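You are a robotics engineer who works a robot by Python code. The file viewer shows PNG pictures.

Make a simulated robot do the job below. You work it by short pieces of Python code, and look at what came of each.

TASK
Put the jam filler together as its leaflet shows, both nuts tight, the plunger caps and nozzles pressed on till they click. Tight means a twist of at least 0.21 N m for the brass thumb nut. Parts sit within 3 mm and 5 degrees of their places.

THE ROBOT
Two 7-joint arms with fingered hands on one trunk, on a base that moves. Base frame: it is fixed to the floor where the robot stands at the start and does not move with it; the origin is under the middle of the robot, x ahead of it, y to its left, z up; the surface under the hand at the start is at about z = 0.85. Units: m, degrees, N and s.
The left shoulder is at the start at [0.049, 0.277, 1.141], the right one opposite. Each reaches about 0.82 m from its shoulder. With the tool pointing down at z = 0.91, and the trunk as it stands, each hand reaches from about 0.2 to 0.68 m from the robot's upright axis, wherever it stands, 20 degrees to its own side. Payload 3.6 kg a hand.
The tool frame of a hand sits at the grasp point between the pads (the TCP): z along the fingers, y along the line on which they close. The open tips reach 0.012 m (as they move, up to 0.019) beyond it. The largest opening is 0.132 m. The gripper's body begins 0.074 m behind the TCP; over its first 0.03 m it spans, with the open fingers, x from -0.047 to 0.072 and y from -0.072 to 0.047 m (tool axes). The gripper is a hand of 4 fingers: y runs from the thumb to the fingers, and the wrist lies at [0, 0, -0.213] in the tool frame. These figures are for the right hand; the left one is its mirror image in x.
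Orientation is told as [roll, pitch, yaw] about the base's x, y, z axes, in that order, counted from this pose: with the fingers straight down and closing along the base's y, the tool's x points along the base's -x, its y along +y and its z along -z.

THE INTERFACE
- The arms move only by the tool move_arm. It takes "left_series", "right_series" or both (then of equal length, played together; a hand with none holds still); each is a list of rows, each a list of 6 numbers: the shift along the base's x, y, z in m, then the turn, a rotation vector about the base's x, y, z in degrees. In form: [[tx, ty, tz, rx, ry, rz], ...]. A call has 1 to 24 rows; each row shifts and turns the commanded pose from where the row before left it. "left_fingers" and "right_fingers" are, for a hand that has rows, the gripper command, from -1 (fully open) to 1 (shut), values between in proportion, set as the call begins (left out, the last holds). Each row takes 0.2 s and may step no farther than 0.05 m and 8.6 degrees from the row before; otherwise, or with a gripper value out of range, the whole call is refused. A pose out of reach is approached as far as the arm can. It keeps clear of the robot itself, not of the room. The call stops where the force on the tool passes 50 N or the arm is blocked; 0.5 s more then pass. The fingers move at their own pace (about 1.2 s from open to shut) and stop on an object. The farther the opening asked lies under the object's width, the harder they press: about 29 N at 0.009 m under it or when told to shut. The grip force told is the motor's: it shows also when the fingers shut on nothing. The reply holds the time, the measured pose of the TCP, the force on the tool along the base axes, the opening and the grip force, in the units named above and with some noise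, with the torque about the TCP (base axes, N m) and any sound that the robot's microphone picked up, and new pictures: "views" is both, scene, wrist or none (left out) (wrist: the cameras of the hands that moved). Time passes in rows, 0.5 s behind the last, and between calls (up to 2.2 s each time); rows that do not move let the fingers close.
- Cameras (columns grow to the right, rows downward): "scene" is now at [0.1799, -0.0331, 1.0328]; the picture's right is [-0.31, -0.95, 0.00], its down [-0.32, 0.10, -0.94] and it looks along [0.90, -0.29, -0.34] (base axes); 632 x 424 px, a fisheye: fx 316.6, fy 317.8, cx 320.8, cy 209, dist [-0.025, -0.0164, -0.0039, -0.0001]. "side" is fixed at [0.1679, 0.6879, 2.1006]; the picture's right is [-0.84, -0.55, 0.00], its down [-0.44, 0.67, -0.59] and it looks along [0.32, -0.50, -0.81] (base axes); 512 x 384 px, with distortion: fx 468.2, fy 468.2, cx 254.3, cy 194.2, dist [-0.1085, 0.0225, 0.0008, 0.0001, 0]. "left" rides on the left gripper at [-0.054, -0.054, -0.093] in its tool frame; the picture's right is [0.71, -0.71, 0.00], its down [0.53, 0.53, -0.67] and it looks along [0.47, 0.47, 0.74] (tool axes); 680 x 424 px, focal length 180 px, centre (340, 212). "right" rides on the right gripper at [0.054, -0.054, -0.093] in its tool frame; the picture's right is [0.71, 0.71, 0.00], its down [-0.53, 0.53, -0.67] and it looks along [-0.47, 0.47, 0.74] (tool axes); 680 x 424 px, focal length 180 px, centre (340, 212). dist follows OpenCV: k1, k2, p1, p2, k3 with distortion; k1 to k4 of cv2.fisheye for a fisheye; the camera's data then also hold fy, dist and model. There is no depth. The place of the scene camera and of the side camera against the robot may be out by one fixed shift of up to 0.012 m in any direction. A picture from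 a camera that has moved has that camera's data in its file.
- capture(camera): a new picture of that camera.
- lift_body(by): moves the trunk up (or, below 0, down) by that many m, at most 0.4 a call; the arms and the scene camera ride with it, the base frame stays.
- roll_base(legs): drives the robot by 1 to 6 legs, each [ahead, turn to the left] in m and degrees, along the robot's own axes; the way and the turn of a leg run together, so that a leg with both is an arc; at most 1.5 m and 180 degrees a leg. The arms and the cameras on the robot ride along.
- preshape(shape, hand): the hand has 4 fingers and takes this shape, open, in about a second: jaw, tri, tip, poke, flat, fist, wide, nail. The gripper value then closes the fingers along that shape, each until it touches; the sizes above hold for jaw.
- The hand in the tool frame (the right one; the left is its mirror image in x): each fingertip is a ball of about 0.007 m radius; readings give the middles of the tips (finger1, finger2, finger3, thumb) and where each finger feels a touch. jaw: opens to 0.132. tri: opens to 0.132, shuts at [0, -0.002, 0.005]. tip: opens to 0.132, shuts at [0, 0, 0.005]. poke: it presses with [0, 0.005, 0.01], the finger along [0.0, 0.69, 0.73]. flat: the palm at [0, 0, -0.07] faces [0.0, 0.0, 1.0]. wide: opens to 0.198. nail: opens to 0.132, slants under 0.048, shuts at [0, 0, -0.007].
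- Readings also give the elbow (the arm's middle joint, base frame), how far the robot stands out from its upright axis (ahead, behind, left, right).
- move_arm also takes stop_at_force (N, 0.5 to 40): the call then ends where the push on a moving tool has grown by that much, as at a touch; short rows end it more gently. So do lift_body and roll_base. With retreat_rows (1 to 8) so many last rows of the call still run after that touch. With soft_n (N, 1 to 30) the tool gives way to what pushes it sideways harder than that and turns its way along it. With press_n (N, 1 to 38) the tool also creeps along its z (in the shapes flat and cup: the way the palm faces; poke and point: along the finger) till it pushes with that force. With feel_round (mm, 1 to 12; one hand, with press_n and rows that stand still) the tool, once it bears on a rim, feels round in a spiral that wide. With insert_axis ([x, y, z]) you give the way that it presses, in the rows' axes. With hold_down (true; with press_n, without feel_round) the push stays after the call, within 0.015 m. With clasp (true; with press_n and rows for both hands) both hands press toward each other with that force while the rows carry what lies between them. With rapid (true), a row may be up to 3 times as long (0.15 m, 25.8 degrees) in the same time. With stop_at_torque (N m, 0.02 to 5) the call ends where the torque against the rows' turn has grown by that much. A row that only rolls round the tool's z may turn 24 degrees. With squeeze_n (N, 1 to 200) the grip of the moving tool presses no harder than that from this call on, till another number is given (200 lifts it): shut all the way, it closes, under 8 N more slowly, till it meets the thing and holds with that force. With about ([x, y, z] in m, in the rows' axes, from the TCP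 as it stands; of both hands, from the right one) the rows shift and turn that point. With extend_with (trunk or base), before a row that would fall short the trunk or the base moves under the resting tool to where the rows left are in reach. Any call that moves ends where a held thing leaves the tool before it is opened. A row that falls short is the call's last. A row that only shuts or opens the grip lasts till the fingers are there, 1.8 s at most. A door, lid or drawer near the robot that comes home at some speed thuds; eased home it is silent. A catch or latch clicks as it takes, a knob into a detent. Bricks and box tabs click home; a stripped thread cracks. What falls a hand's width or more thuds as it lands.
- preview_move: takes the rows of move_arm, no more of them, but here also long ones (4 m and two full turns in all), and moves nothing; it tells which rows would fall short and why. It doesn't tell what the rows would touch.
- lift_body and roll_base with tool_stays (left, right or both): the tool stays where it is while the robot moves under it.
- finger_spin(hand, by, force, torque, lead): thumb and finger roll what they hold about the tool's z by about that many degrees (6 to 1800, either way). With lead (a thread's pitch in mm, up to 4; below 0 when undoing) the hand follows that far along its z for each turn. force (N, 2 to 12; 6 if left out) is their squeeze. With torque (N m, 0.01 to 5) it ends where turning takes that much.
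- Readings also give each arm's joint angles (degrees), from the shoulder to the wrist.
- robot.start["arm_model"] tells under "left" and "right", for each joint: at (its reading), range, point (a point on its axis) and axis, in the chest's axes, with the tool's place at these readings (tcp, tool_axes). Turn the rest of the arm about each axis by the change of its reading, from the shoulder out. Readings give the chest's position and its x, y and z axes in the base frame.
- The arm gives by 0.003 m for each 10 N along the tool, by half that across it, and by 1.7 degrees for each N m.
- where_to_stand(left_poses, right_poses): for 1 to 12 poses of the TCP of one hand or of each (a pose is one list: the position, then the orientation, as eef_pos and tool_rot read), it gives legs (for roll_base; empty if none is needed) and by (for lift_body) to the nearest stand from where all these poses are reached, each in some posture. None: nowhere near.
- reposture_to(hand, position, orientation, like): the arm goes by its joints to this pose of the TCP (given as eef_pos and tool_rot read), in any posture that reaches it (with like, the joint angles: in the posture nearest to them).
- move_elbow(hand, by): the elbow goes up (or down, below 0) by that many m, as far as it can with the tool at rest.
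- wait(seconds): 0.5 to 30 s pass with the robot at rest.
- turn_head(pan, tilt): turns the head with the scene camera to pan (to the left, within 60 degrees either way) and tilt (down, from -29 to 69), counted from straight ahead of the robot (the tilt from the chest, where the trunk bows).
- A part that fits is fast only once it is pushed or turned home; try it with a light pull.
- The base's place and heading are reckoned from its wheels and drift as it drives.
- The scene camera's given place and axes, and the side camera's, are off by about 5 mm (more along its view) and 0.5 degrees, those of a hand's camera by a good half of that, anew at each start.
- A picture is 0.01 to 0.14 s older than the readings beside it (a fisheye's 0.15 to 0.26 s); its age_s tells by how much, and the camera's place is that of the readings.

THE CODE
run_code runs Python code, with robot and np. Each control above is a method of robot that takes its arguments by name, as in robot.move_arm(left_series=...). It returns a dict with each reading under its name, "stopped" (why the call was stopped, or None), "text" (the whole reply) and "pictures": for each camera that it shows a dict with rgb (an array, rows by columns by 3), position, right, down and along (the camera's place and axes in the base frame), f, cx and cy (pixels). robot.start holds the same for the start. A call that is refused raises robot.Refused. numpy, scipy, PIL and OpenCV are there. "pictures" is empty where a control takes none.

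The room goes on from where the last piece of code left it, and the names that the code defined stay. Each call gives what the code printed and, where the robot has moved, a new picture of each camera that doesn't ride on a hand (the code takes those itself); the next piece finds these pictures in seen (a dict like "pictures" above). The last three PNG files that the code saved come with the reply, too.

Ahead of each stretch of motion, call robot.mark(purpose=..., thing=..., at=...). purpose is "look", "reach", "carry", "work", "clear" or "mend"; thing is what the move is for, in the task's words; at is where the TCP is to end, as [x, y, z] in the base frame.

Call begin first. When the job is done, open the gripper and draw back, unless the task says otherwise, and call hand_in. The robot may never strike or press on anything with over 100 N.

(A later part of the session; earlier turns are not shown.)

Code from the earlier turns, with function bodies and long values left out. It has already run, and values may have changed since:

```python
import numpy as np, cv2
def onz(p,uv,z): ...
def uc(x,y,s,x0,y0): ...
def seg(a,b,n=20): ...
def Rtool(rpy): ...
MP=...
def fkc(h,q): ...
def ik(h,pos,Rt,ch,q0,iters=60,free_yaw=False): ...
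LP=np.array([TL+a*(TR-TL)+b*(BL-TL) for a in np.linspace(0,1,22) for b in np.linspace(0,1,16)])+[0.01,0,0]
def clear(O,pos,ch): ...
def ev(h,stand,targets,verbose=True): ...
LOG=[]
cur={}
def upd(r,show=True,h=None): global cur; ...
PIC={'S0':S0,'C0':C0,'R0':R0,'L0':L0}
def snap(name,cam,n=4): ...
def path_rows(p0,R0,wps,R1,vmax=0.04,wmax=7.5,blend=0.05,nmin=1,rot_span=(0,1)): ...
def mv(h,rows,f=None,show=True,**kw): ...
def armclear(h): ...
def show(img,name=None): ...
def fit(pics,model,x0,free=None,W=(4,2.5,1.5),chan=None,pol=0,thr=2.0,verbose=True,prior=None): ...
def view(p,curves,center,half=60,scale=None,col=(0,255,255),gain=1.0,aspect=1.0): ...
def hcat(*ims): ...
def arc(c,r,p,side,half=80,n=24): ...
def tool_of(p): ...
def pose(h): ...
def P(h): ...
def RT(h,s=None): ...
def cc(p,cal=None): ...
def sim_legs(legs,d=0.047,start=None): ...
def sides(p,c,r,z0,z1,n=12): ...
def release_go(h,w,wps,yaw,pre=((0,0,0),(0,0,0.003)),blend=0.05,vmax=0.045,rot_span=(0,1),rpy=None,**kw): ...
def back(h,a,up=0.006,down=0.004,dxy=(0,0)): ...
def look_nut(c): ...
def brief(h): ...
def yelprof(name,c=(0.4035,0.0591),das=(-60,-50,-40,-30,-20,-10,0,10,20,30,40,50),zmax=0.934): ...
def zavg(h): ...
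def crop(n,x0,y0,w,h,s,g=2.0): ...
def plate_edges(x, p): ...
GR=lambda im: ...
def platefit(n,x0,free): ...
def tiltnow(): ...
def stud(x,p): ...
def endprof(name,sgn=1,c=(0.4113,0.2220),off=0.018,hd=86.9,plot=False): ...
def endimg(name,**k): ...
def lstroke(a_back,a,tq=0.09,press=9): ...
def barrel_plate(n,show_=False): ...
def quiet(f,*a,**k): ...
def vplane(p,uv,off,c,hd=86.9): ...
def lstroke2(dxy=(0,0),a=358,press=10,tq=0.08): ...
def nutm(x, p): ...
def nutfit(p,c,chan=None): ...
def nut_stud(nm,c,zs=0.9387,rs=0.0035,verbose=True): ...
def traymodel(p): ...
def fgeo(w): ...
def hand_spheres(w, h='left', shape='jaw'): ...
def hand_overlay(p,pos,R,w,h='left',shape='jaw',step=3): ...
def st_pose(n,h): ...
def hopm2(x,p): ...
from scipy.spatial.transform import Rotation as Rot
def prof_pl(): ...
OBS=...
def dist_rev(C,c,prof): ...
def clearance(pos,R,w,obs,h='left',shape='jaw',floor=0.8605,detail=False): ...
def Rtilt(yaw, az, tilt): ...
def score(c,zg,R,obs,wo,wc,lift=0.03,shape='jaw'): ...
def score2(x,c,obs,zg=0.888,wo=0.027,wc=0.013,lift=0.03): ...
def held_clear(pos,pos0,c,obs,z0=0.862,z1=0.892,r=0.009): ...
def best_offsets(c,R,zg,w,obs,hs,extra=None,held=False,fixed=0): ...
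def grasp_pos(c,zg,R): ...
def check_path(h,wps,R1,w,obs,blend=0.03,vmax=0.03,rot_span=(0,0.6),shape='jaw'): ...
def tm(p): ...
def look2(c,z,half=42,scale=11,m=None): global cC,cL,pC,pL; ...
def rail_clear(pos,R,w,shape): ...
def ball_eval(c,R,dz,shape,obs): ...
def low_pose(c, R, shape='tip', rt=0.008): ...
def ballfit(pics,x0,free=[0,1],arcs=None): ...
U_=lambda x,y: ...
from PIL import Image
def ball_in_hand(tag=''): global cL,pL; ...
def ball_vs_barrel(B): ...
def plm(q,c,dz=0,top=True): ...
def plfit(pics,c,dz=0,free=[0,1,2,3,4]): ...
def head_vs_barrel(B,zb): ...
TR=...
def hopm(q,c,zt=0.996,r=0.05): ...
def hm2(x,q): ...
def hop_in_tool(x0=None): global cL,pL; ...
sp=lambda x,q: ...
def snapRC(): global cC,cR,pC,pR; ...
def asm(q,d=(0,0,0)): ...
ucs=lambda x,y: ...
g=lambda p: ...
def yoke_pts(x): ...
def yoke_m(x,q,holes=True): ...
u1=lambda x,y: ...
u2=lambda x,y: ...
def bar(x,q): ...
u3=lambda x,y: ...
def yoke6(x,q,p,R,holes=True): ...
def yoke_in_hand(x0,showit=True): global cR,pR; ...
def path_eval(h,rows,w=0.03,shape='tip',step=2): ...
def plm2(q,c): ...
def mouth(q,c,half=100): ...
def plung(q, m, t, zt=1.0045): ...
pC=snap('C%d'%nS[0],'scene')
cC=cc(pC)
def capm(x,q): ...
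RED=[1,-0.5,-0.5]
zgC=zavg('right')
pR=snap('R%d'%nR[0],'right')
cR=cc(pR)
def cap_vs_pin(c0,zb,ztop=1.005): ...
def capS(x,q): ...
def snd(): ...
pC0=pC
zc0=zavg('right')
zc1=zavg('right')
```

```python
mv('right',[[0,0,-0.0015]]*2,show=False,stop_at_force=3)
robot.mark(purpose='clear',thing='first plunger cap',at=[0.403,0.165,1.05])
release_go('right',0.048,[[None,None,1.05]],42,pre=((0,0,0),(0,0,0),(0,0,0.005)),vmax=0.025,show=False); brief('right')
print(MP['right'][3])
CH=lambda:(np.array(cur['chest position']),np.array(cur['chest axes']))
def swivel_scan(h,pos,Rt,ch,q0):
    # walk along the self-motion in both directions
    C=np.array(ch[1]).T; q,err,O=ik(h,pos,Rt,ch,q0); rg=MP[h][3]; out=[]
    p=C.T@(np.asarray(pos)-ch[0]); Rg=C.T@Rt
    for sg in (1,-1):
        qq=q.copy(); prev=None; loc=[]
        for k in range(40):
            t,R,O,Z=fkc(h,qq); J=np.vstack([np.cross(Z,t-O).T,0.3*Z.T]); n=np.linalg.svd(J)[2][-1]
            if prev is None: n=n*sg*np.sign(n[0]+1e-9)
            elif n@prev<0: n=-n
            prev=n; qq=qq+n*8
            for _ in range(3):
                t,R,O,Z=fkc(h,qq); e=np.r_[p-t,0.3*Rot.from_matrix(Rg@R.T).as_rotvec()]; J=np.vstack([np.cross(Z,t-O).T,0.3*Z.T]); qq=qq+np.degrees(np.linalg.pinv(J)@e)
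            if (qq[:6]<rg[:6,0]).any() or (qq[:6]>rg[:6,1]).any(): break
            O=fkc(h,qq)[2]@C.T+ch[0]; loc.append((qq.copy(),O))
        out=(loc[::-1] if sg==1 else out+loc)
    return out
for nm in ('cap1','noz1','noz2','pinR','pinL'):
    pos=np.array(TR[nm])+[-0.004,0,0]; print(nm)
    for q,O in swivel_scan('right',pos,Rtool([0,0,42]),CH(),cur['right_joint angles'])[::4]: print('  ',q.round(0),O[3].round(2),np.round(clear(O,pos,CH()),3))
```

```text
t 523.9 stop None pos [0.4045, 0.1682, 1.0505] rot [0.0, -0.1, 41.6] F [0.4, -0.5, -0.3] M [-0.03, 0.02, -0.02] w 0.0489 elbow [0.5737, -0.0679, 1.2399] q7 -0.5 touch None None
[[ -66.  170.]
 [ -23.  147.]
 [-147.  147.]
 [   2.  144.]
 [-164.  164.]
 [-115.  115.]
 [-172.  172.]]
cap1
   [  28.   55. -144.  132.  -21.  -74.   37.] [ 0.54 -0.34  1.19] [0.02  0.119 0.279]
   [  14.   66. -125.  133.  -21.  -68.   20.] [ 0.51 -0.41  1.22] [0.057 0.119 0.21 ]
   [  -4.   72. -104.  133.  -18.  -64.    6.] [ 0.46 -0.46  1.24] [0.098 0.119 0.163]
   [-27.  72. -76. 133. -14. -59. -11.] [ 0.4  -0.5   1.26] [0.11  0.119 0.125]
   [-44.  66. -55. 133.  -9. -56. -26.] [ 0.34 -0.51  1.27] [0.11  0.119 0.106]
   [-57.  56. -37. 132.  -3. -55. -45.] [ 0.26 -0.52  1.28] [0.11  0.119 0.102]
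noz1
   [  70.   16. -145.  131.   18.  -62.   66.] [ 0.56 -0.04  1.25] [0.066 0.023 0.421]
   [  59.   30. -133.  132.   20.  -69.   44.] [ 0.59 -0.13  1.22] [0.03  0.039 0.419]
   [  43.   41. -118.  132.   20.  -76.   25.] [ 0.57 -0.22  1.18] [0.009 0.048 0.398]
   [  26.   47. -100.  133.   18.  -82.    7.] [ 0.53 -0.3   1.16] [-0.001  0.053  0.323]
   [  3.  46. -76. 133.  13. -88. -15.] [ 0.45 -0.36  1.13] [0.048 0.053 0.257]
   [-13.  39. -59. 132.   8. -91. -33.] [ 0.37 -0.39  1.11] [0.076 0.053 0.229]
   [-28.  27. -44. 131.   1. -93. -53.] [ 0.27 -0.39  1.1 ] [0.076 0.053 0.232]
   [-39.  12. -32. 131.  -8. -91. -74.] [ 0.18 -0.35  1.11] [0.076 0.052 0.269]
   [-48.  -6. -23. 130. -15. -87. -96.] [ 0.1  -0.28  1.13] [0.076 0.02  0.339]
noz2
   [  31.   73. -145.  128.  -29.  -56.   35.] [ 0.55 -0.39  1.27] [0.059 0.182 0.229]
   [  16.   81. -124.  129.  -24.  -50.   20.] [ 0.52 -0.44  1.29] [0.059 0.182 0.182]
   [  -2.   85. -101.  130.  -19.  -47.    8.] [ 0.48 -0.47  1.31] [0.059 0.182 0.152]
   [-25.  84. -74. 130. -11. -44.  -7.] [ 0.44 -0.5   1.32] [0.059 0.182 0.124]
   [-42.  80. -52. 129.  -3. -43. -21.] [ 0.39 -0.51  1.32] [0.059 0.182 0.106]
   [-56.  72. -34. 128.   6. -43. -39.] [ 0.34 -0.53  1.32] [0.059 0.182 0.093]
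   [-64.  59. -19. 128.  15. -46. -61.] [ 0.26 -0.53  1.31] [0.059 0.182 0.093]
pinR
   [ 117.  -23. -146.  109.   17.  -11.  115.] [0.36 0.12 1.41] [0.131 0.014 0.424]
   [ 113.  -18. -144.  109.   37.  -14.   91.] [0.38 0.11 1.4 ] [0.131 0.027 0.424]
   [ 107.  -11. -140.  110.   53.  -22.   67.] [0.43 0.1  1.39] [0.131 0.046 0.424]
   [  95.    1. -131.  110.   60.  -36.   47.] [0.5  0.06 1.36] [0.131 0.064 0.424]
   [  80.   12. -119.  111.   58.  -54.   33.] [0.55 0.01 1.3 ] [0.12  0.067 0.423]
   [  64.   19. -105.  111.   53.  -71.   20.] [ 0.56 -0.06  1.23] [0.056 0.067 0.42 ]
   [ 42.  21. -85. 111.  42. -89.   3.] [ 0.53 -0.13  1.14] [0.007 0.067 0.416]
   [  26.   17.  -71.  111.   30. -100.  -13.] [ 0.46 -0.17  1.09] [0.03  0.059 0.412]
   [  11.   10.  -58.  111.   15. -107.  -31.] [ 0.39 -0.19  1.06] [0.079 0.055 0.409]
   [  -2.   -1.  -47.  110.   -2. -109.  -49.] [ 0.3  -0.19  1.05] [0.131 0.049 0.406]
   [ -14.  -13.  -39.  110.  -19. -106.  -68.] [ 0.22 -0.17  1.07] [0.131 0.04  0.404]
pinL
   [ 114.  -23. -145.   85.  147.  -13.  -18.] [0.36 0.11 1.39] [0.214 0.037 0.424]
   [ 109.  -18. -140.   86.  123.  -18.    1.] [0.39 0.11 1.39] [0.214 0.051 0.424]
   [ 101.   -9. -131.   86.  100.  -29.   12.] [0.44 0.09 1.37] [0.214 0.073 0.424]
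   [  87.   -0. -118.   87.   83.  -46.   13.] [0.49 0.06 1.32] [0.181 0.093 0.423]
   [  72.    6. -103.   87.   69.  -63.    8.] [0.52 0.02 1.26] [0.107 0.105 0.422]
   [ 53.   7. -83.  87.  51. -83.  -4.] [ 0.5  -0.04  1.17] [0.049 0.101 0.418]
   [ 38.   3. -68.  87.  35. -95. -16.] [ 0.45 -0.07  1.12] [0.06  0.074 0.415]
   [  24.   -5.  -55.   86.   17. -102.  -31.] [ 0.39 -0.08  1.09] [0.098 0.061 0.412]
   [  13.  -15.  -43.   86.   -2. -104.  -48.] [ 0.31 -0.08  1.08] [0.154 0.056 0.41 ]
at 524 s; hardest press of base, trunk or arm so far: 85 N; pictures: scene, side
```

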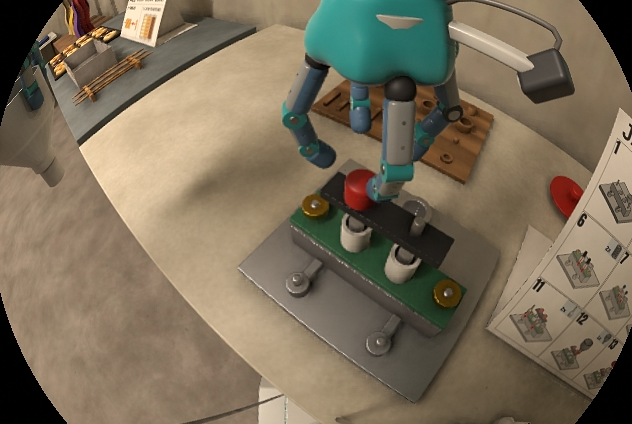

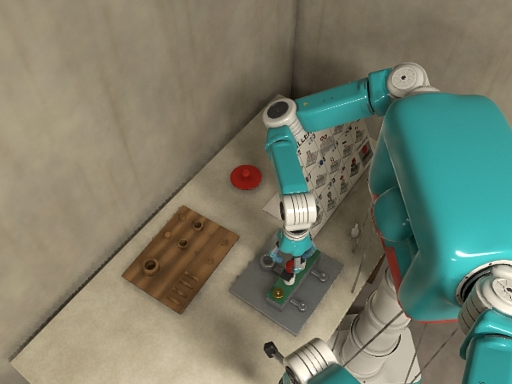

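```python
T2={'cap1':[0.272,-0.30,0.869],'noz1':[0.327,-0.105,0.872],'noz2':[0.331,-0.353,0.872],'capR':[0.40,0.1135,1.01],'capRh':[0.40,0.1135,1.05],'pinR':[0.334,0.09,0.90],'pinL':[0.34,0.201,0.90],'pinLh':[0.32,0.201,0.96],'mid':[0.33,-0.02,0.98]}
print('a t stand | err minmargin leaf body wall | hopP err margin body')
for a in (0,-0.04,-0.08,-0.12):
    for t in (0,-12,-20,-28,-36):
        e,mx=sim_legs([[a,t]],d=0.04); st=(*e,0.24)
        r_=ev('right',st,T2,False); b=ev('left',st,{'hopP':[0.489,0.134,0.985]},False)
        print(a,t,np.round(e,3),'|',np.round([r_[:,0].max(),r_[:,1].min(),r_[:,2].min(),r_[:,3].min(),r_[:,4].min()],3),[list(T2)[r_[:,k].argmin()] for k in (1,2,3,4)],'|',np.round(b[0,[0,1,3]],3))
```

```text
a t stand | err minmargin leaf body wall | hopP err margin body
0 0 [ 0.127  0.004 36.3  ] | [ 0.     1.895  0.007 -0.03   0.139] ['mid', 'noz1', 'mid', 'noz2'] | [ 0.    19.582  0.109]
0 -12 [ 0.124  0.012 24.3  ] | [ 0.     7.503  0.046 -0.004  0.098] ['mid', 'pinR', 'mid', 'noz2'] | [ 0.    32.88   0.141]
0 -20 [ 0.123  0.018 16.3  ] | [ 0.    10.513  0.057  0.009  0.081] ['cap1', 'noz2', 'mid', 'noz2'] | [ 0.    41.451  0.152]
0 -28 [0.124 0.024 8.3  ] | [0.    8.501 0.057 0.018 0.074] ['pinL', 'noz2', 'mid', 'noz2'] | [ 0.    45.387  0.156]
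0 -36 [0.127 0.03  0.3  ] | [0.    2.441 0.057 0.012 0.076] ['pinL', 'noz2', 'mid', 'noz2'] | [ 0.    37.422  0.157]
-0.04 0 [ 0.095 -0.019 36.3  ] | [0.    5.975 0.022 0.01  0.122] ['mid', 'noz1', 'mid', 'noz2'] | [ 0.    17.241  0.117]
-0.04 -12 [ 0.089 -0.008 24.3  ] | [ 0.    10.118  0.057  0.035  0.084] ['cap1', 'noz2', 'mid', 'noz2'] | [ 0.    32.018  0.161]
-0.04 -20 [ 0.088  0.    16.3  ] | [ 0.    11.509  0.057  0.046  0.071] ['cap1', 'noz2', 'mid', 'noz2'] | [ 0.    41.274  0.177]
-0.04 -28 [0.088 0.009 8.3  ] | [0.    6.296 0.057 0.04  0.068] ['pinL', 'noz2', 'mid', 'noz2'] | [ 0.    45.604  0.188]
-0.04 -36 [0.09  0.017 0.3  ] | [0.007 0.    0.057 0.027 0.074] ['pinL', 'noz2', 'pinLh', 'noz2'] | [ 0.    44.069  0.189]
-0.08 0 [ 0.063 -0.043 36.3  ] | [0.    9.545 0.041 0.05  0.106] ['cap1', 'noz1', 'mid', 'noz2'] | [ 0.    11.716  0.101]
-0.08 -12 [ 0.055 -0.028 24.3  ] | [ 0.    11.088  0.057  0.075  0.073] ['cap1', 'noz2', 'mid', 'noz2'] | [ 0.    29.687  0.157]
-0.08 -20 [ 0.052 -0.017 16.3  ] | [ 0.    10.17   0.057  0.07   0.063] ['pinL', 'noz2', 'mid', 'noz2'] | [ 0.    39.928  0.175]
-0.08 -28 [ 0.051 -0.006  8.3  ] | [0.    2.018 0.057 0.049 0.064] ['pinL', 'noz2', 'pinL', 'noz2'] | [ 0.    45.549  0.194]
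-0.08 -36 [0.052 0.005 0.3  ] | [0.07  0.    0.057 0.03  0.073] ['pinL', 'noz2', 'pinLh', 'noz2'] | [ 0.    45.708  0.203]
-0.12 0 [ 0.03  -0.067 36.3  ] | [0.    9.874 0.057 0.081 0.091] ['cap1', 'noz2', 'noz1', 'noz2'] | [0.018 6.954 0.077]
-0.12 -12 [ 0.02  -0.048 24.3  ] | [ 0.    13.142  0.057  0.102  0.063] ['cap1', 'noz2', 'noz1', 'noz2'] | [ 0.    24.888  0.148]
-0.12 -20 [ 0.016 -0.035 16.3  ] | [0.    3.769 0.057 0.062 0.058] ['pinL', 'noz2', 'pinL', 'noz2'] | [ 0.    37.072  0.169]
-0.12 -28 [ 0.014 -0.021  8.3  ] | [0.075 0.    0.057 0.042 0.063] ['pinL', 'noz2', 'pinL', 'noz2'] | [ 0.   45.23  0.19]
-0.12 -36 [ 0.015 -0.008  0.3  ] | [0.227 0.    0.057 0.037 0.076] ['pinL', 'noz2', 'pinLh', 'noz2'] | [ 0.    45.718  0.21 ]
at 524 s; hardest press of base, trunk or arm so far: 85 N; pictures: none, as the robot has not moved
```

```python
e,mx=sim_legs([[-0.05,-18]],d=0.04); print(e); ev('right',(*e,0.24),T2)
robot.mark(purpose='reach',thing='second plunger cap',at=[0.272,-0.30,0.869])
r=robot.roll_base(legs=[[-0.05,-18]]); upd(r,False)
print(cur['stopped'],cur['robot x, y, heading']); brief('left'); brief('right'); print(armclear('right'),cur['hardest press of base, trunk or arm so far'])
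```

```text
[ 0.0789 -0.0065 18.3   ]
  right cap1     err 0.0000 margin  11.4 leaf 0.110 body 0.128 wall 0.09 [  5.  74. -79. 133.  15. -60.  -9.] [ 0.3  -0.53  1.25]
  right noz1     err 0.0000 margin  22.8 leaf 0.074 body 0.070 wall 0.26 [ 38.  42. -91. 121.  35. -78.   5.] [ 0.42 -0.36  1.17]
  right noz2     err 0.0000 margin  17.8 leaf 0.057 body 0.184 wall 0.07 [  4.  83. -71. 126.  29. -48. -22.] [ 0.31 -0.55  1.3 ]
  right capR     err 0.0000 margin  40.1 leaf 0.147 body 0.111 wall 0.37 [ 80.  17. -90.  97.  76. -74.   7.] [ 0.49 -0.15  1.31]
  right capRh    err 0.0000 margin  40.6 leaf 0.162 body 0.106 wall 0.37 [ 86.  19. -89. 100.  82. -74.   9.] [ 0.5  -0.15  1.34]
  right pinR     err 0.0000 margin  34.0 leaf 0.098 body 0.102 wall 0.36 [ 61.  11. -94.  94.  56. -75.  12.] [ 0.45 -0.16  1.2 ]
  right pinL     err 0.0000 margin  14.4 leaf 0.156 body 0.092 wall 0.36 [ 65.  -9. -89.  63.  63. -73.  -1.] [ 0.4  -0.07  1.21]
  right pinLh    err 0.0000 margin  17.3 leaf 0.162 body 0.074 wall 0.37 [ 76.  -6. -91.  75.  72. -74.   9.] [ 0.42 -0.06  1.26]
  right mid      err 0.0000 margin  17.4 leaf 0.110 body 0.053 wall 0.36 [ 69.  31. -97. 127.  57. -78.  25.] [ 0.5  -0.24  1.27]
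None [0.0804, -0.0074, 18.2]
t 525.9 stop None pos [0.311, 0.4066, 1.124] rot [-0.1, 0.1, 14.6] F [-0.1, 0.4, -1.9] M [-0.02, -0.02, 0.0] w 0.0932 elbow [0.1027, 0.5563, 1.4777] q7 -32.2 touch [[-0.0493, -0.0005, 0.0054], [-0.0001, 0.0487, 0.0051], [0.0513, 0.0006, 0.0052], [0.0009, -0.0501, 0.0048]] None
t 525.9 stop None pos [0.398, 0.0633, 1.0504] rot [0.1, -0.1, 23.5] F [-0.1, 0.4, -0.5] M [0.05, 0.01, 0.03] w 0.0489 elbow [0.4829, -0.2124, 1.2395] q7 -0.5 touch None None
[0.096 0.088 0.36 ] 85 N
at 526 s; hardest press of base, trunk or arm so far: 85 N; pictures: scene, side
```

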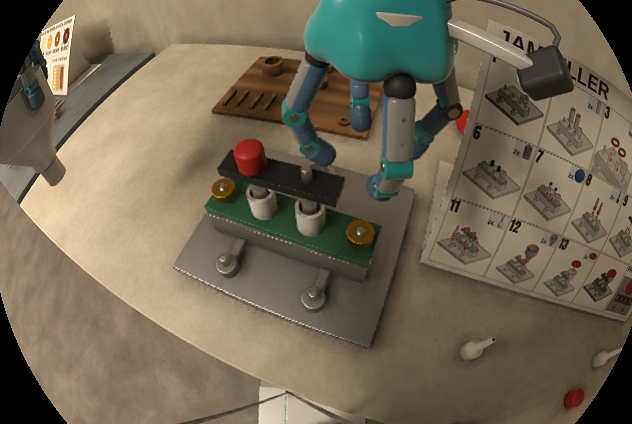

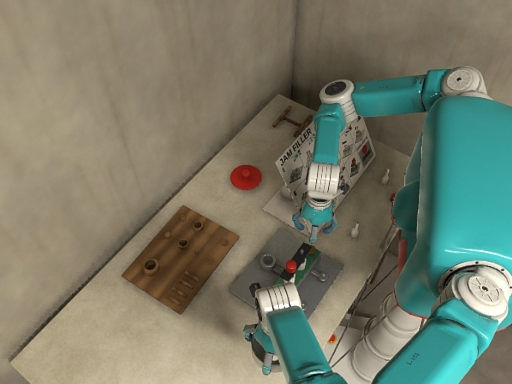

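```python
snapRC(); pS=snap('S8','side')
show(hcat(view(cC,[],[478,348],half=30,scale=10,gain=1.6),view(cC,[],[605,360],half=26,scale=11,gain=1.6),view(cC,[],[574,397],half=26,scale=11,gain=1.6)))
show(hcat(view(cC,[],[468,238],half=36,scale=12,gain=1.4),view(cC,[],[605,285],half=26,scale=16,gain=1.4)))
Image.fromarray((255*(pR['rgb']/255.)**(1/1.5)).astype(np.uint8)).resize((1360,848),Image.LANCZOS).save('a.png')
```

```text
view origin 448 318 scale 10
view origin 579 334 scale 11
view origin 548 371 scale 11
view origin 432 202 scale 12
view origin 579 259 scale 16
at 526 s; hardest press of base, trunk or arm so far: 85 N; pictures: v211.png, v212.png, a.png
```

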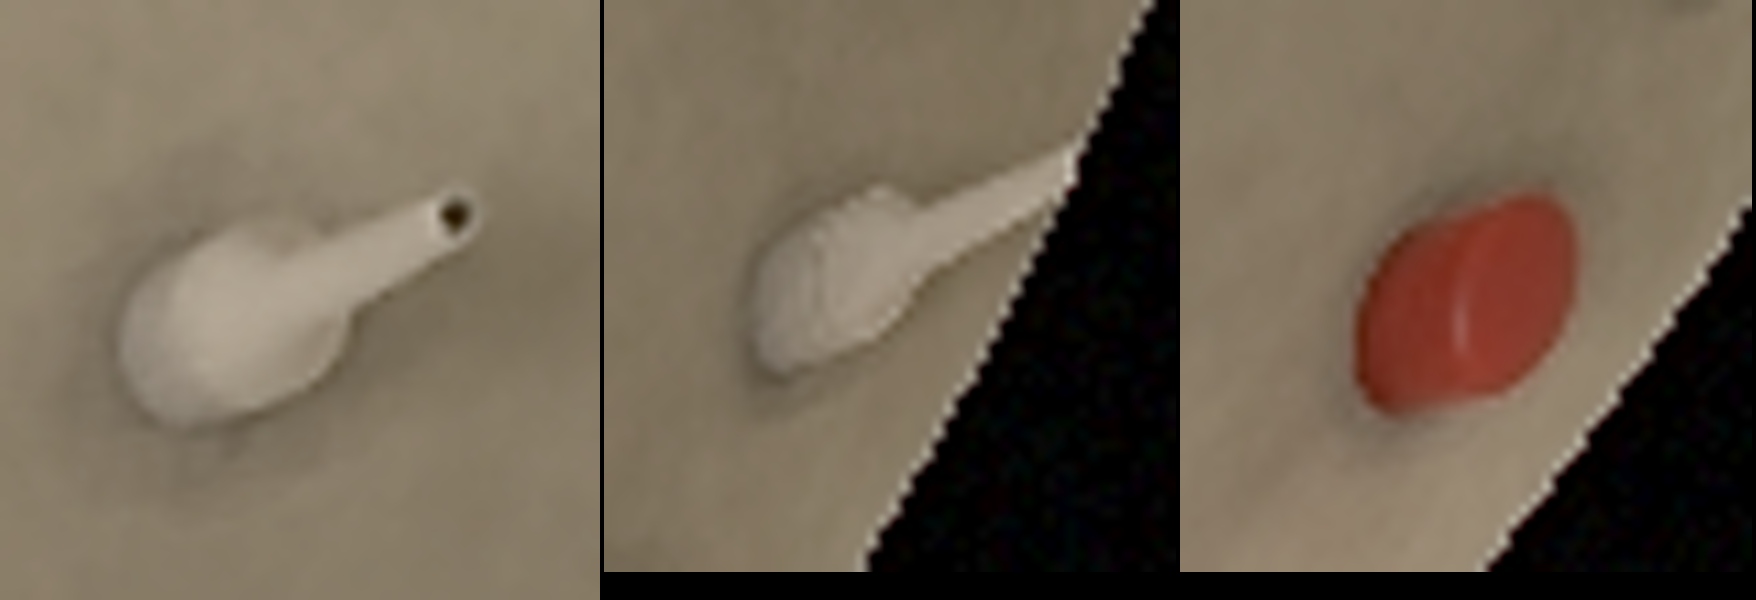

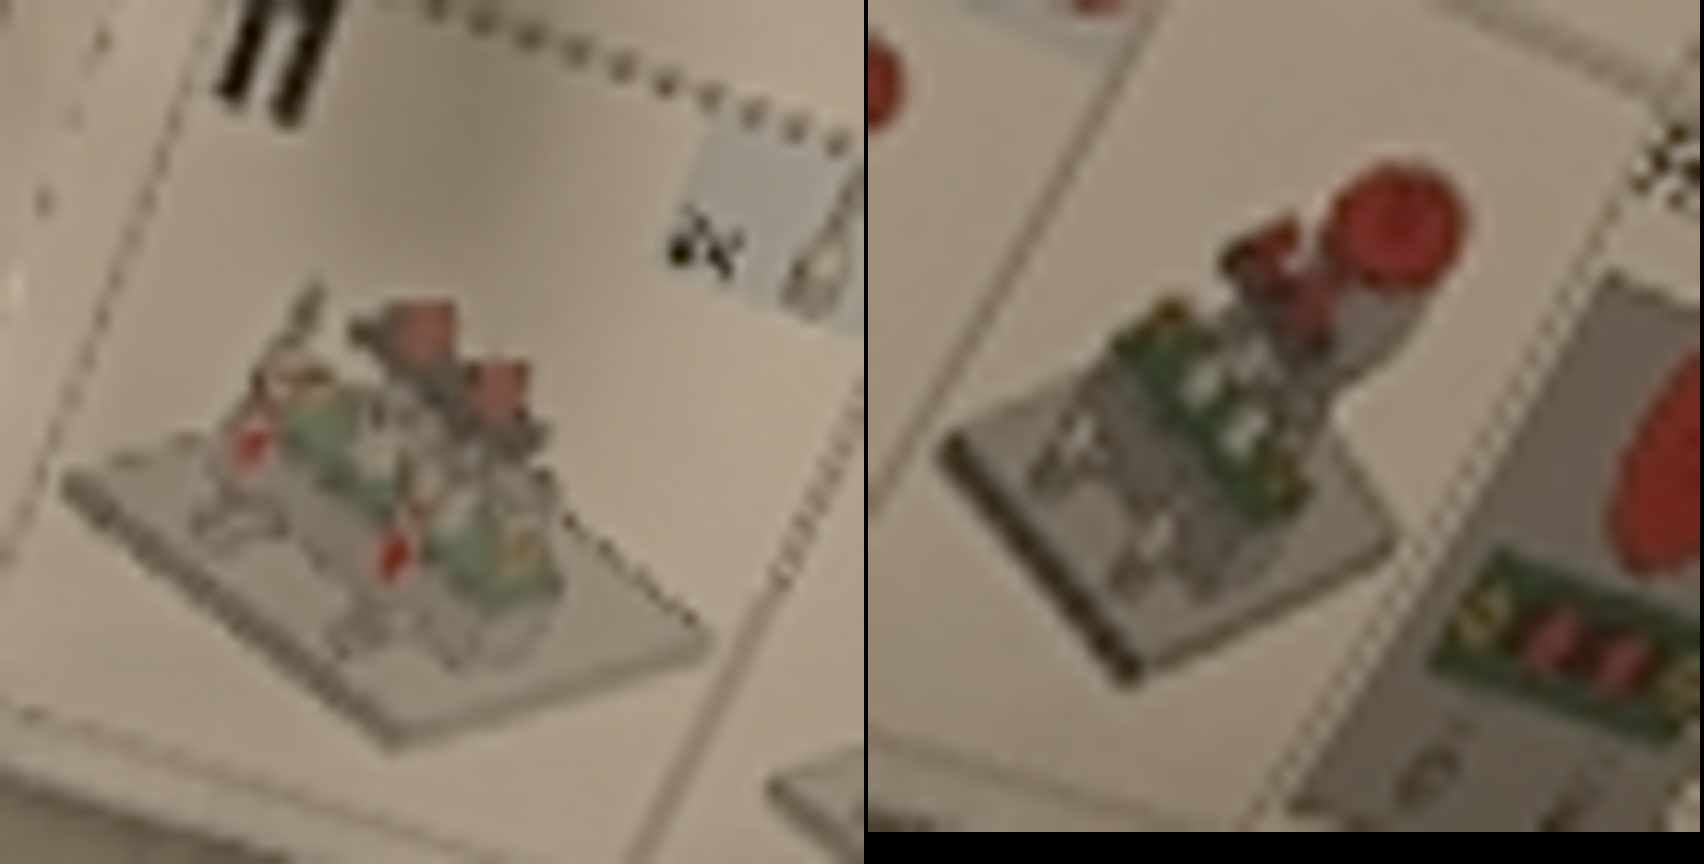

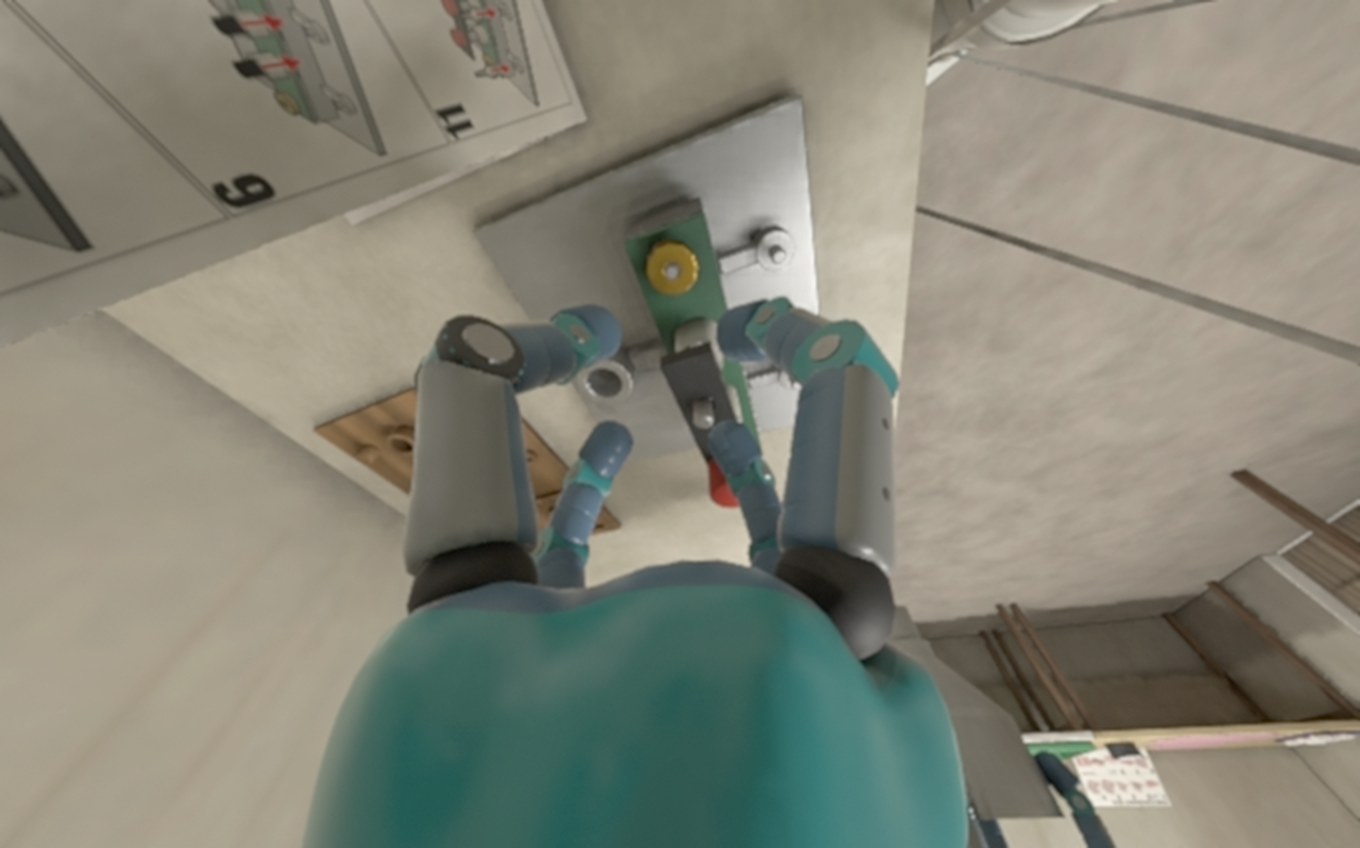

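```python
xc1=fit([cC],capm,[*onz(cC,uc(1450-1180,310,11,548,371),0.86)[:2],0.0135,0.0128,0.8725,0.85],free=[0,1],W=(4,2.5,1.5),chan=RED)
def nozm(x,q):
    c=x[:2]; r0,zs,zc,r1,zt,r2=x[2:8]; z0=x[8]; d=np.array(q['position'])[:2]-c; d/=np.linalg.norm(d); n=np.array([-d[1],d[0],0]); C=lambda z:np.r_[c,z0+z]
    return [arc(C(0),r0,q,1,85,20)]+sides(q,c,r0,z0+0.002,z0+zs-0.002,6)+[seg(C(zc+0.006)+s*n*(r1-0.0003),C(zt-0.002)+s*n*r2,10) for s in (1,-1)]+[arc(C(zt),r2,q,-1,80,8)]+[arc(C(zs),r0,q,-1,85,20)[k] for k in (slice(0,5),slice(15,20))]
n1=onz(cC,uc(455,215,10,448,318),0.917); print(n1)
xn1=fit([cC],nozm,[n1[0],n1[1],0.012,0.02,0.03,0.005,0.067,0.003,0.85],free=[0,1,2,3,5,6,7],W=(4,2.5,1.5))
n2=onz(cC,uc(800-604,300,11,579,334),0.852); print(n2)
xn2=fit([cC],nozm,np.r_[n2[:2],xn1[2:]],free=[0,1],W=(4,2.5,1.5))
show(hcat(view(cC,nozm(xn1,cC),[478,348],half=30,scale=10,gain=1.6),view(cC,nozm(xn2,cC),[605,360],half=26,scale=11,gain=1.6),view(cC,capm(xc1,cC),[574,397],half=26,scale=11,gain=1.6)))
qA=cc(PIC['C105']); xa=fit([qA],nozm,np.r_[xn1[:2]+[0.007,0],xn1[2:]],free=[0,1],W=(5,3,1.5)); xb=fit([qA],nozm,np.r_[xn2[:2]+[0.007,0],xn1[2:]],free=[0,1],W=(5,3,1.5))
show(hcat(view(qA,nozm(xa,qA),[*xa[:2],0.88],half=30,scale=12,gain=1.6),view(qA,nozm(xb,qA),[*xb[:2],0.88],half=26,scale=14,gain=1.6)))
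mR_=mouth(cC,np.array([0.3995,0.1128]))[0]; mL_=mouth(cC,np.array([0.401,0.1677]))[0]; print(mR_,mL_)
```

```text
fit [ 0.2684 -0.2927  0.0135  0.0128  0.8725  0.85  ] n 48 mad 0.3
[ 0.3235 -0.102   0.917 ]
code45:4: RuntimeWarning: invalid value encountered in arccos
  d=(p['position']-np.array([c[0],c[1],0]))[:2]; D=np.linalg.norm(d); a=np.arctan2(d[1],d[0]); b=np.arccos(min(1,r/D))
fit [ 0.3235 -0.1023  0.0105  0.0212  0.03    0.0047  0.0584  0.0033  0.85  ] n 70 mad 0.1
[ 0.327  -0.3474  0.852 ]
fit [ 0.3278 -0.3488  0.0105  0.0212  0.03    0.0047  0.0584  0.0033  0.85  ] n 70 mad 0.12
view origin 448 318 scale 10
view origin 579 334 scale 11
view origin 548 371 scale 11
fit [ 0.3315 -0.1038  0.0105  0.0212  0.03    0.0047  0.0584  0.0033  0.85  ] n 70 mad 0.29
fit [ 0.3356 -0.3503  0.0105  0.0212  0.03    0.0047  0.0584  0.0033  0.85  ] n 70 mad 0.28
view origin 417 188 scale 12
view origin 496 118 scale 14
[0.3997 0.1143] [0.4027 0.1706]
at 526 s; hardest press of base, trunk or arm so far: 85 N; pictures: v213.png, v214.png
```

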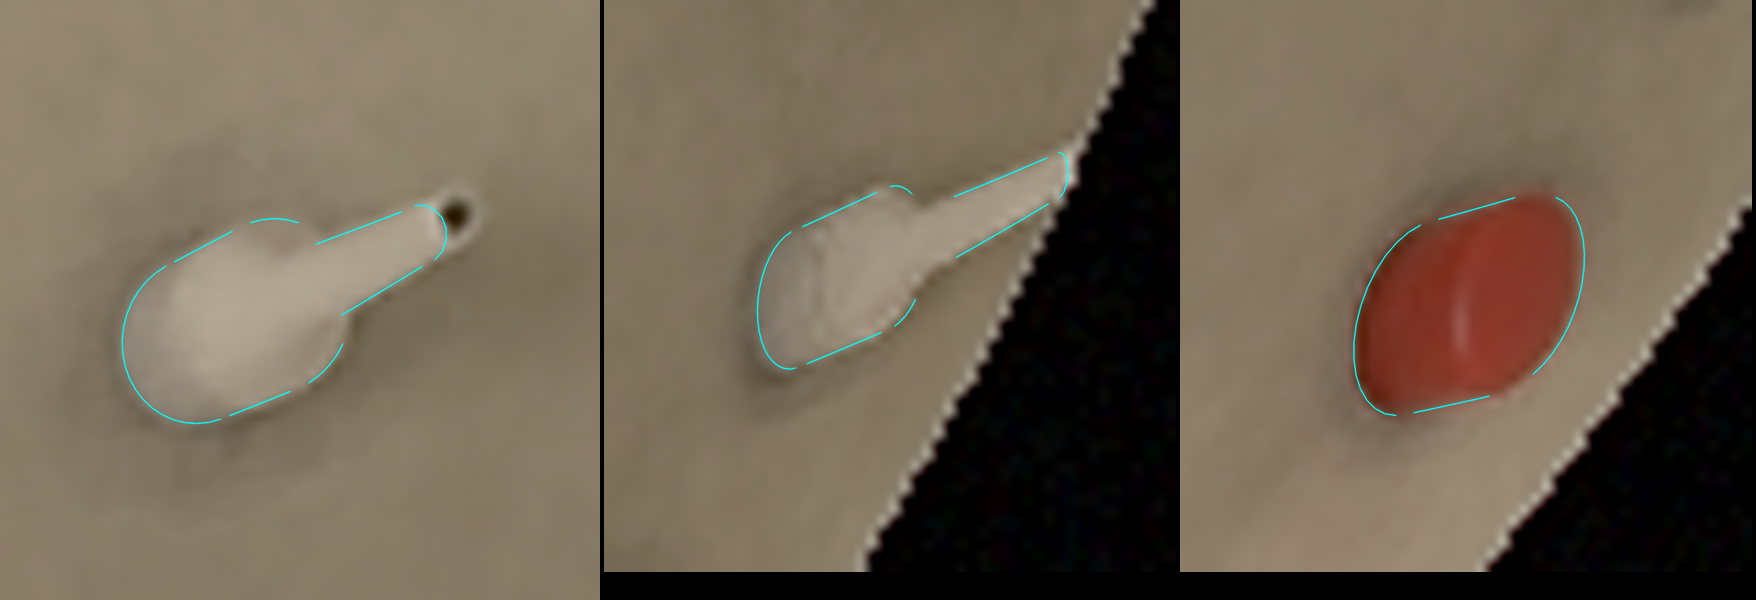

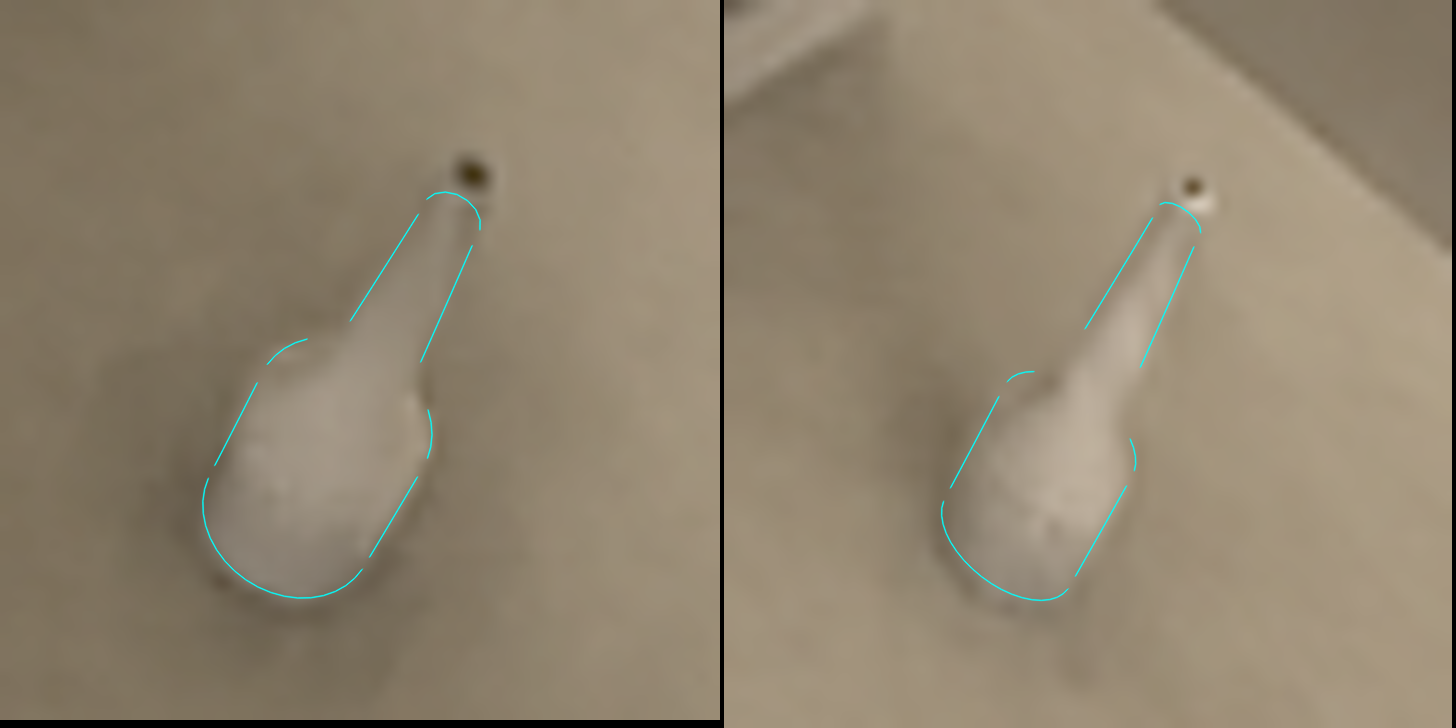

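```python
CP1=np.array([0.2684,-0.2927]); N1=np.array([0.3235,-0.1023]); N2=np.array([0.3278,-0.3488])
nozprof=[(0.011,0.85),(0.011,0.872),(0.005,0.882),(0.0035,0.918),(0,0.918)]
OBS['n1']=(N1,nozprof); OBS['n2']=(N2,nozprof); OBS['c1']=(CP1,[(0.0135,0.85),(0.0135,0.874),(0,0.874)])
def rpath(wps,yaw,w,obs,blend=0.04,vmax=0.04,rot_span=(0,0.8),extra=[],R1=None,step=2):
    rows=path_rows(P('right'),RT('right'),wps,R1 if R1 is not None else Rtool([0,0,yaw]),vmax,8.2,blend,1,rot_span)
    p=P('right'); R=RT('right'); ch=CH(); q=np.array(cur['right_joint angles'],float); S,lab=hand_spheres(w,'right','jaw'); out=[]
    for i,r_ in enumerate(rows+extra):
        cl=9
        for t in range(2):
            p=p+np.array(r_[:3])/2; R=Rot.from_rotvec(np.radians(r_[3:])/2).as_matrix()@R; cl=min(cl,clearance(p,R,w,obs,'right',floor=0.80))
        q,err,O=ik('right',p,R,ch,q,iters=10); C=S[::3,:3]@R.T+p; dh=(np.linalg.norm(C[:,None]-LP[None],axis=2).min(1)-S[::3,3]).min()
        out.append([i,*np.round(p,3),round(err,4),*np.round(clear(O,p,ch),3),round(dh,3),round(cl,3),round(q[3]),round(q[1]),*O[3].round(2)])
    print('i x y z err leaf body wall handleaf obst q4 q2 elbow')
    for o in out[::step]+[out[-1]]: print([float(v) for v in o])
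    print('min obst',min(o[9] for o in out),'max q4',max(o[10] for o in out)); print(len(rows),robot.preview_move(right_series=(rows+extra)[:24])['text'].split('\n')[0])
    return rows
rows=rpath([[0.375,-0.04,1.0],[0.335,-0.135,0.95],[0.295,-0.235,0.906],[CP1[0],CP1[1],0.894]],20,0.05,['n1','n2','c1'],extra=[[0,0,-0.025,0,0,0]],step=1)
```

```text
i x y z err leaf body wall handleaf obst q4 q2 elbow
[0.0, 0.395, 0.053, 1.045, 0.0, 0.092, 0.085, 0.36, 0.112, 0.181, 112.0, 24.0, 0.48, -0.22, 1.24]
[1.0, 0.391, 0.031, 1.035, 0.0, 0.087, 0.081, 0.359, 0.103, 0.157, 116.0, 27.0, 0.48, -0.24, 1.23]
[2.0, 0.383, -0.002, 1.018, 0.0, 0.083, 0.08, 0.344, 0.09, 0.122, 122.0, 32.0, 0.48, -0.28, 1.22]
[3.0, 0.375, -0.035, 1.002, 0.0, 0.082, 0.086, 0.312, 0.08, 0.088, 126.0, 36.0, 0.47, -0.31, 1.21]
[4.0, 0.364, -0.067, 0.986, 0.0, 0.085, 0.067, 0.281, 0.079, 0.058, 130.0, 41.0, 0.46, -0.34, 1.21]
[5.0, 0.351, -0.098, 0.969, 0.0, 0.092, 0.046, 0.25, 0.08, 0.038, 134.0, 45.0, 0.45, -0.37, 1.21]
[6.0, 0.337, -0.129, 0.953, 0.0, 0.104, 0.028, 0.22, 0.082, 0.022, 136.0, 50.0, 0.43, -0.4, 1.21]
[7.0, 0.324, -0.161, 0.938, 0.0, 0.107, 0.019, 0.19, 0.083, 0.016, 138.0, 55.0, 0.41, -0.43, 1.21]
[8.0, 0.312, -0.194, 0.924, 0.0, 0.109, 0.029, 0.162, 0.085, 0.034, 139.0, 60.0, 0.4, -0.46, 1.22]
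[9.0, 0.298, -0.226, 0.911, 0.0, 0.112, 0.053, 0.137, 0.088, 0.043, 139.0, 65.0, 0.38, -0.48, 1.23]
[10.0, 0.284, -0.259, 0.901, 0.0, 0.118, 0.08, 0.114, 0.094, 0.017, 139.0, 70.0, 0.36, -0.51, 1.25]
[11.0, 0.274, -0.282, 0.896, 0.0, 0.123, 0.097, 0.101, 0.1, 0.012, 138.0, 73.0, 0.35, -0.52, 1.26]
[12.0, 0.268, -0.293, 0.894, 0.0, 0.125, 0.106, 0.095, 0.104, 0.013, 138.0, 75.0, 0.34, -0.52, 1.26]
[13.0, 0.268, -0.293, 0.869, 0.0, 0.113, 0.121, 0.101, 0.097, 0.01, 133.0, 72.0, 0.34, -0.52, 1.25]
[13.0, 0.268, -0.293, 0.869, 0.0, 0.113, 0.121, 0.101, 0.097, 0.01, 133.0, 72.0, 0.34, -0.52, 1.25]
min obst 0.01 max q4 139
13 every row is in reach
at 526 s; hardest press of base, trunk or arm so far: 85 N; pictures: scene, side
```

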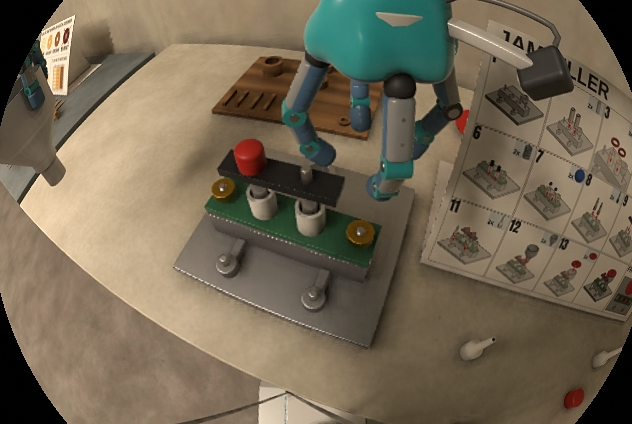

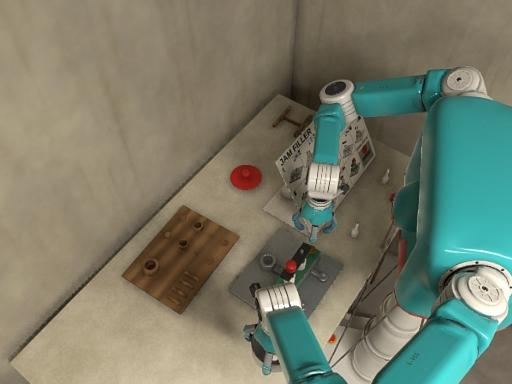

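```python
rows=rpath([[0.39,-0.06,1.0],[0.385,-0.17,0.962],[0.31,-0.24,0.912],[CP1[0]+0.003,CP1[1]+0.006,0.897],[CP1[0],CP1[1],0.894]],20,0.05,['n1','n2','c1'],blend=0.04,extra=[[0,0,-0.025,0,0,0]],step=1)
```

```text
i x y z err leaf body wall handleaf obst q4 q2 elbow
[0.0, 0.397, 0.052, 1.046, 0.0, 0.093, 0.087, 0.36, 0.111, 0.181, 112.0, 24.0, 0.48, -0.22, 1.24]
[1.0, 0.396, 0.028, 1.036, 0.0, 0.088, 0.086, 0.359, 0.099, 0.157, 116.0, 28.0, 0.48, -0.25, 1.23]
[2.0, 0.393, -0.008, 1.021, 0.0, 0.084, 0.09, 0.335, 0.081, 0.123, 122.0, 33.0, 0.48, -0.28, 1.23]
[3.0, 0.391, -0.045, 1.007, 0.0, 0.086, 0.099, 0.298, 0.068, 0.092, 126.0, 39.0, 0.47, -0.32, 1.22]
[4.0, 0.389, -0.081, 0.993, 0.0, 0.084, 0.085, 0.259, 0.06, 0.069, 130.0, 46.0, 0.46, -0.36, 1.22]
[5.0, 0.387, -0.118, 0.98, 0.0, 0.077, 0.074, 0.221, 0.053, 0.061, 133.0, 52.0, 0.45, -0.4, 1.23]
[6.0, 0.383, -0.155, 0.966, 0.0, 0.072, 0.065, 0.186, 0.048, 0.057, 135.0, 59.0, 0.43, -0.43, 1.24]
[7.0, 0.367, -0.186, 0.95, 0.0, 0.076, 0.056, 0.16, 0.052, 0.054, 137.0, 63.0, 0.41, -0.46, 1.24]
[8.0, 0.342, -0.21, 0.933, 0.0, 0.087, 0.052, 0.141, 0.063, 0.054, 138.0, 66.0, 0.39, -0.48, 1.24]
[9.0, 0.316, -0.235, 0.917, 0.0, 0.1, 0.062, 0.123, 0.075, 0.044, 139.0, 68.0, 0.37, -0.5, 1.24]
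[10.0, 0.291, -0.263, 0.905, 0.0, 0.113, 0.082, 0.105, 0.089, 0.018, 139.0, 71.0, 0.35, -0.51, 1.25]
[11.0, 0.275, -0.282, 0.898, 0.0, 0.122, 0.097, 0.094, 0.099, 0.013, 139.0, 74.0, 0.33, -0.53, 1.26]
[12.0, 0.268, -0.293, 0.894, 0.0, 0.125, 0.106, 0.089, 0.104, 0.013, 138.0, 75.0, 0.33, -0.53, 1.26]
[13.0, 0.268, -0.293, 0.869, 0.0, 0.113, 0.121, 0.095, 0.097, 0.01, 133.0, 72.0, 0.33, -0.52, 1.24]
[13.0, 0.268, -0.293, 0.869, 0.0, 0.113, 0.121, 0.095, 0.097, 0.01, 133.0, 72.0, 0.33, -0.52, 1.24]
min obst 0.01 max q4 139
13 every row is in reach
at 526 s; hardest press of base, trunk or arm so far: 85 N; pictures: scene, side
```

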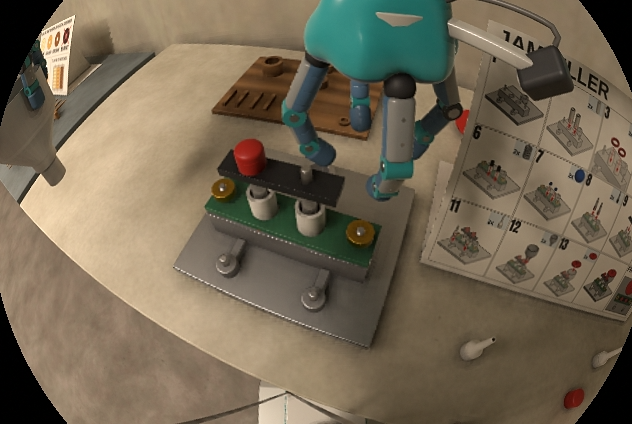

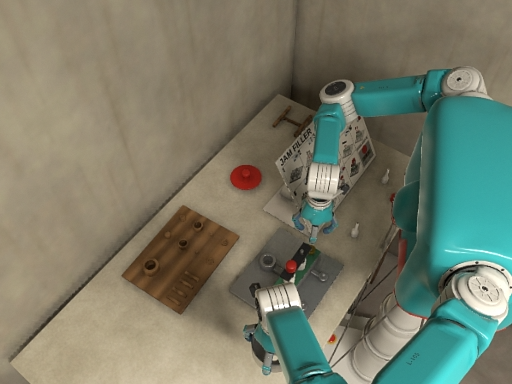

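```python
mv('right',rows,show=False); brief('right'); print(armclear('right'),cur['right_joint angles'],cur['chest position'])
snapRC()
xc=fit([cR],capm,[*CP1,0.0133,0.0125,0.8714,0.85],free=[0,1],W=(5,3,1.5),chan=RED)
p,R=tool_of(pR); print(p,xc[:2]-p[:2])
show(view(cR,capm(xc,cR),[*CP1,0.865],half=60,scale=7,gain=1.8))
```

```text
t 529.0 stop None pos [0.2667, -0.2946, 0.8951] rot [0.2, -0.1, 19.9] F [-0.4, 0.1, -0.8] M [0.0, 0.0, -0.02] w 0.0489 elbow [0.3261, -0.5333, 1.2635] q7 -4.6 touch None None
[0.127 0.105 0.086] [12.6, 75.5, -89.2, 138.8, 14.2, -63.5, -4.6] [0.083, -0.0076, 1.361]
fit [ 0.2683 -0.2939  0.0133  0.0125  0.8714  0.85  ] n 48 mad 0.12
[ 0.2657 -0.2931  0.8937] [ 0.0026 -0.0008]
view origin 272 119 scale 7
at 529 s; hardest press of base, trunk or arm so far: 85 N; pictures: scene, side, v215.png
```

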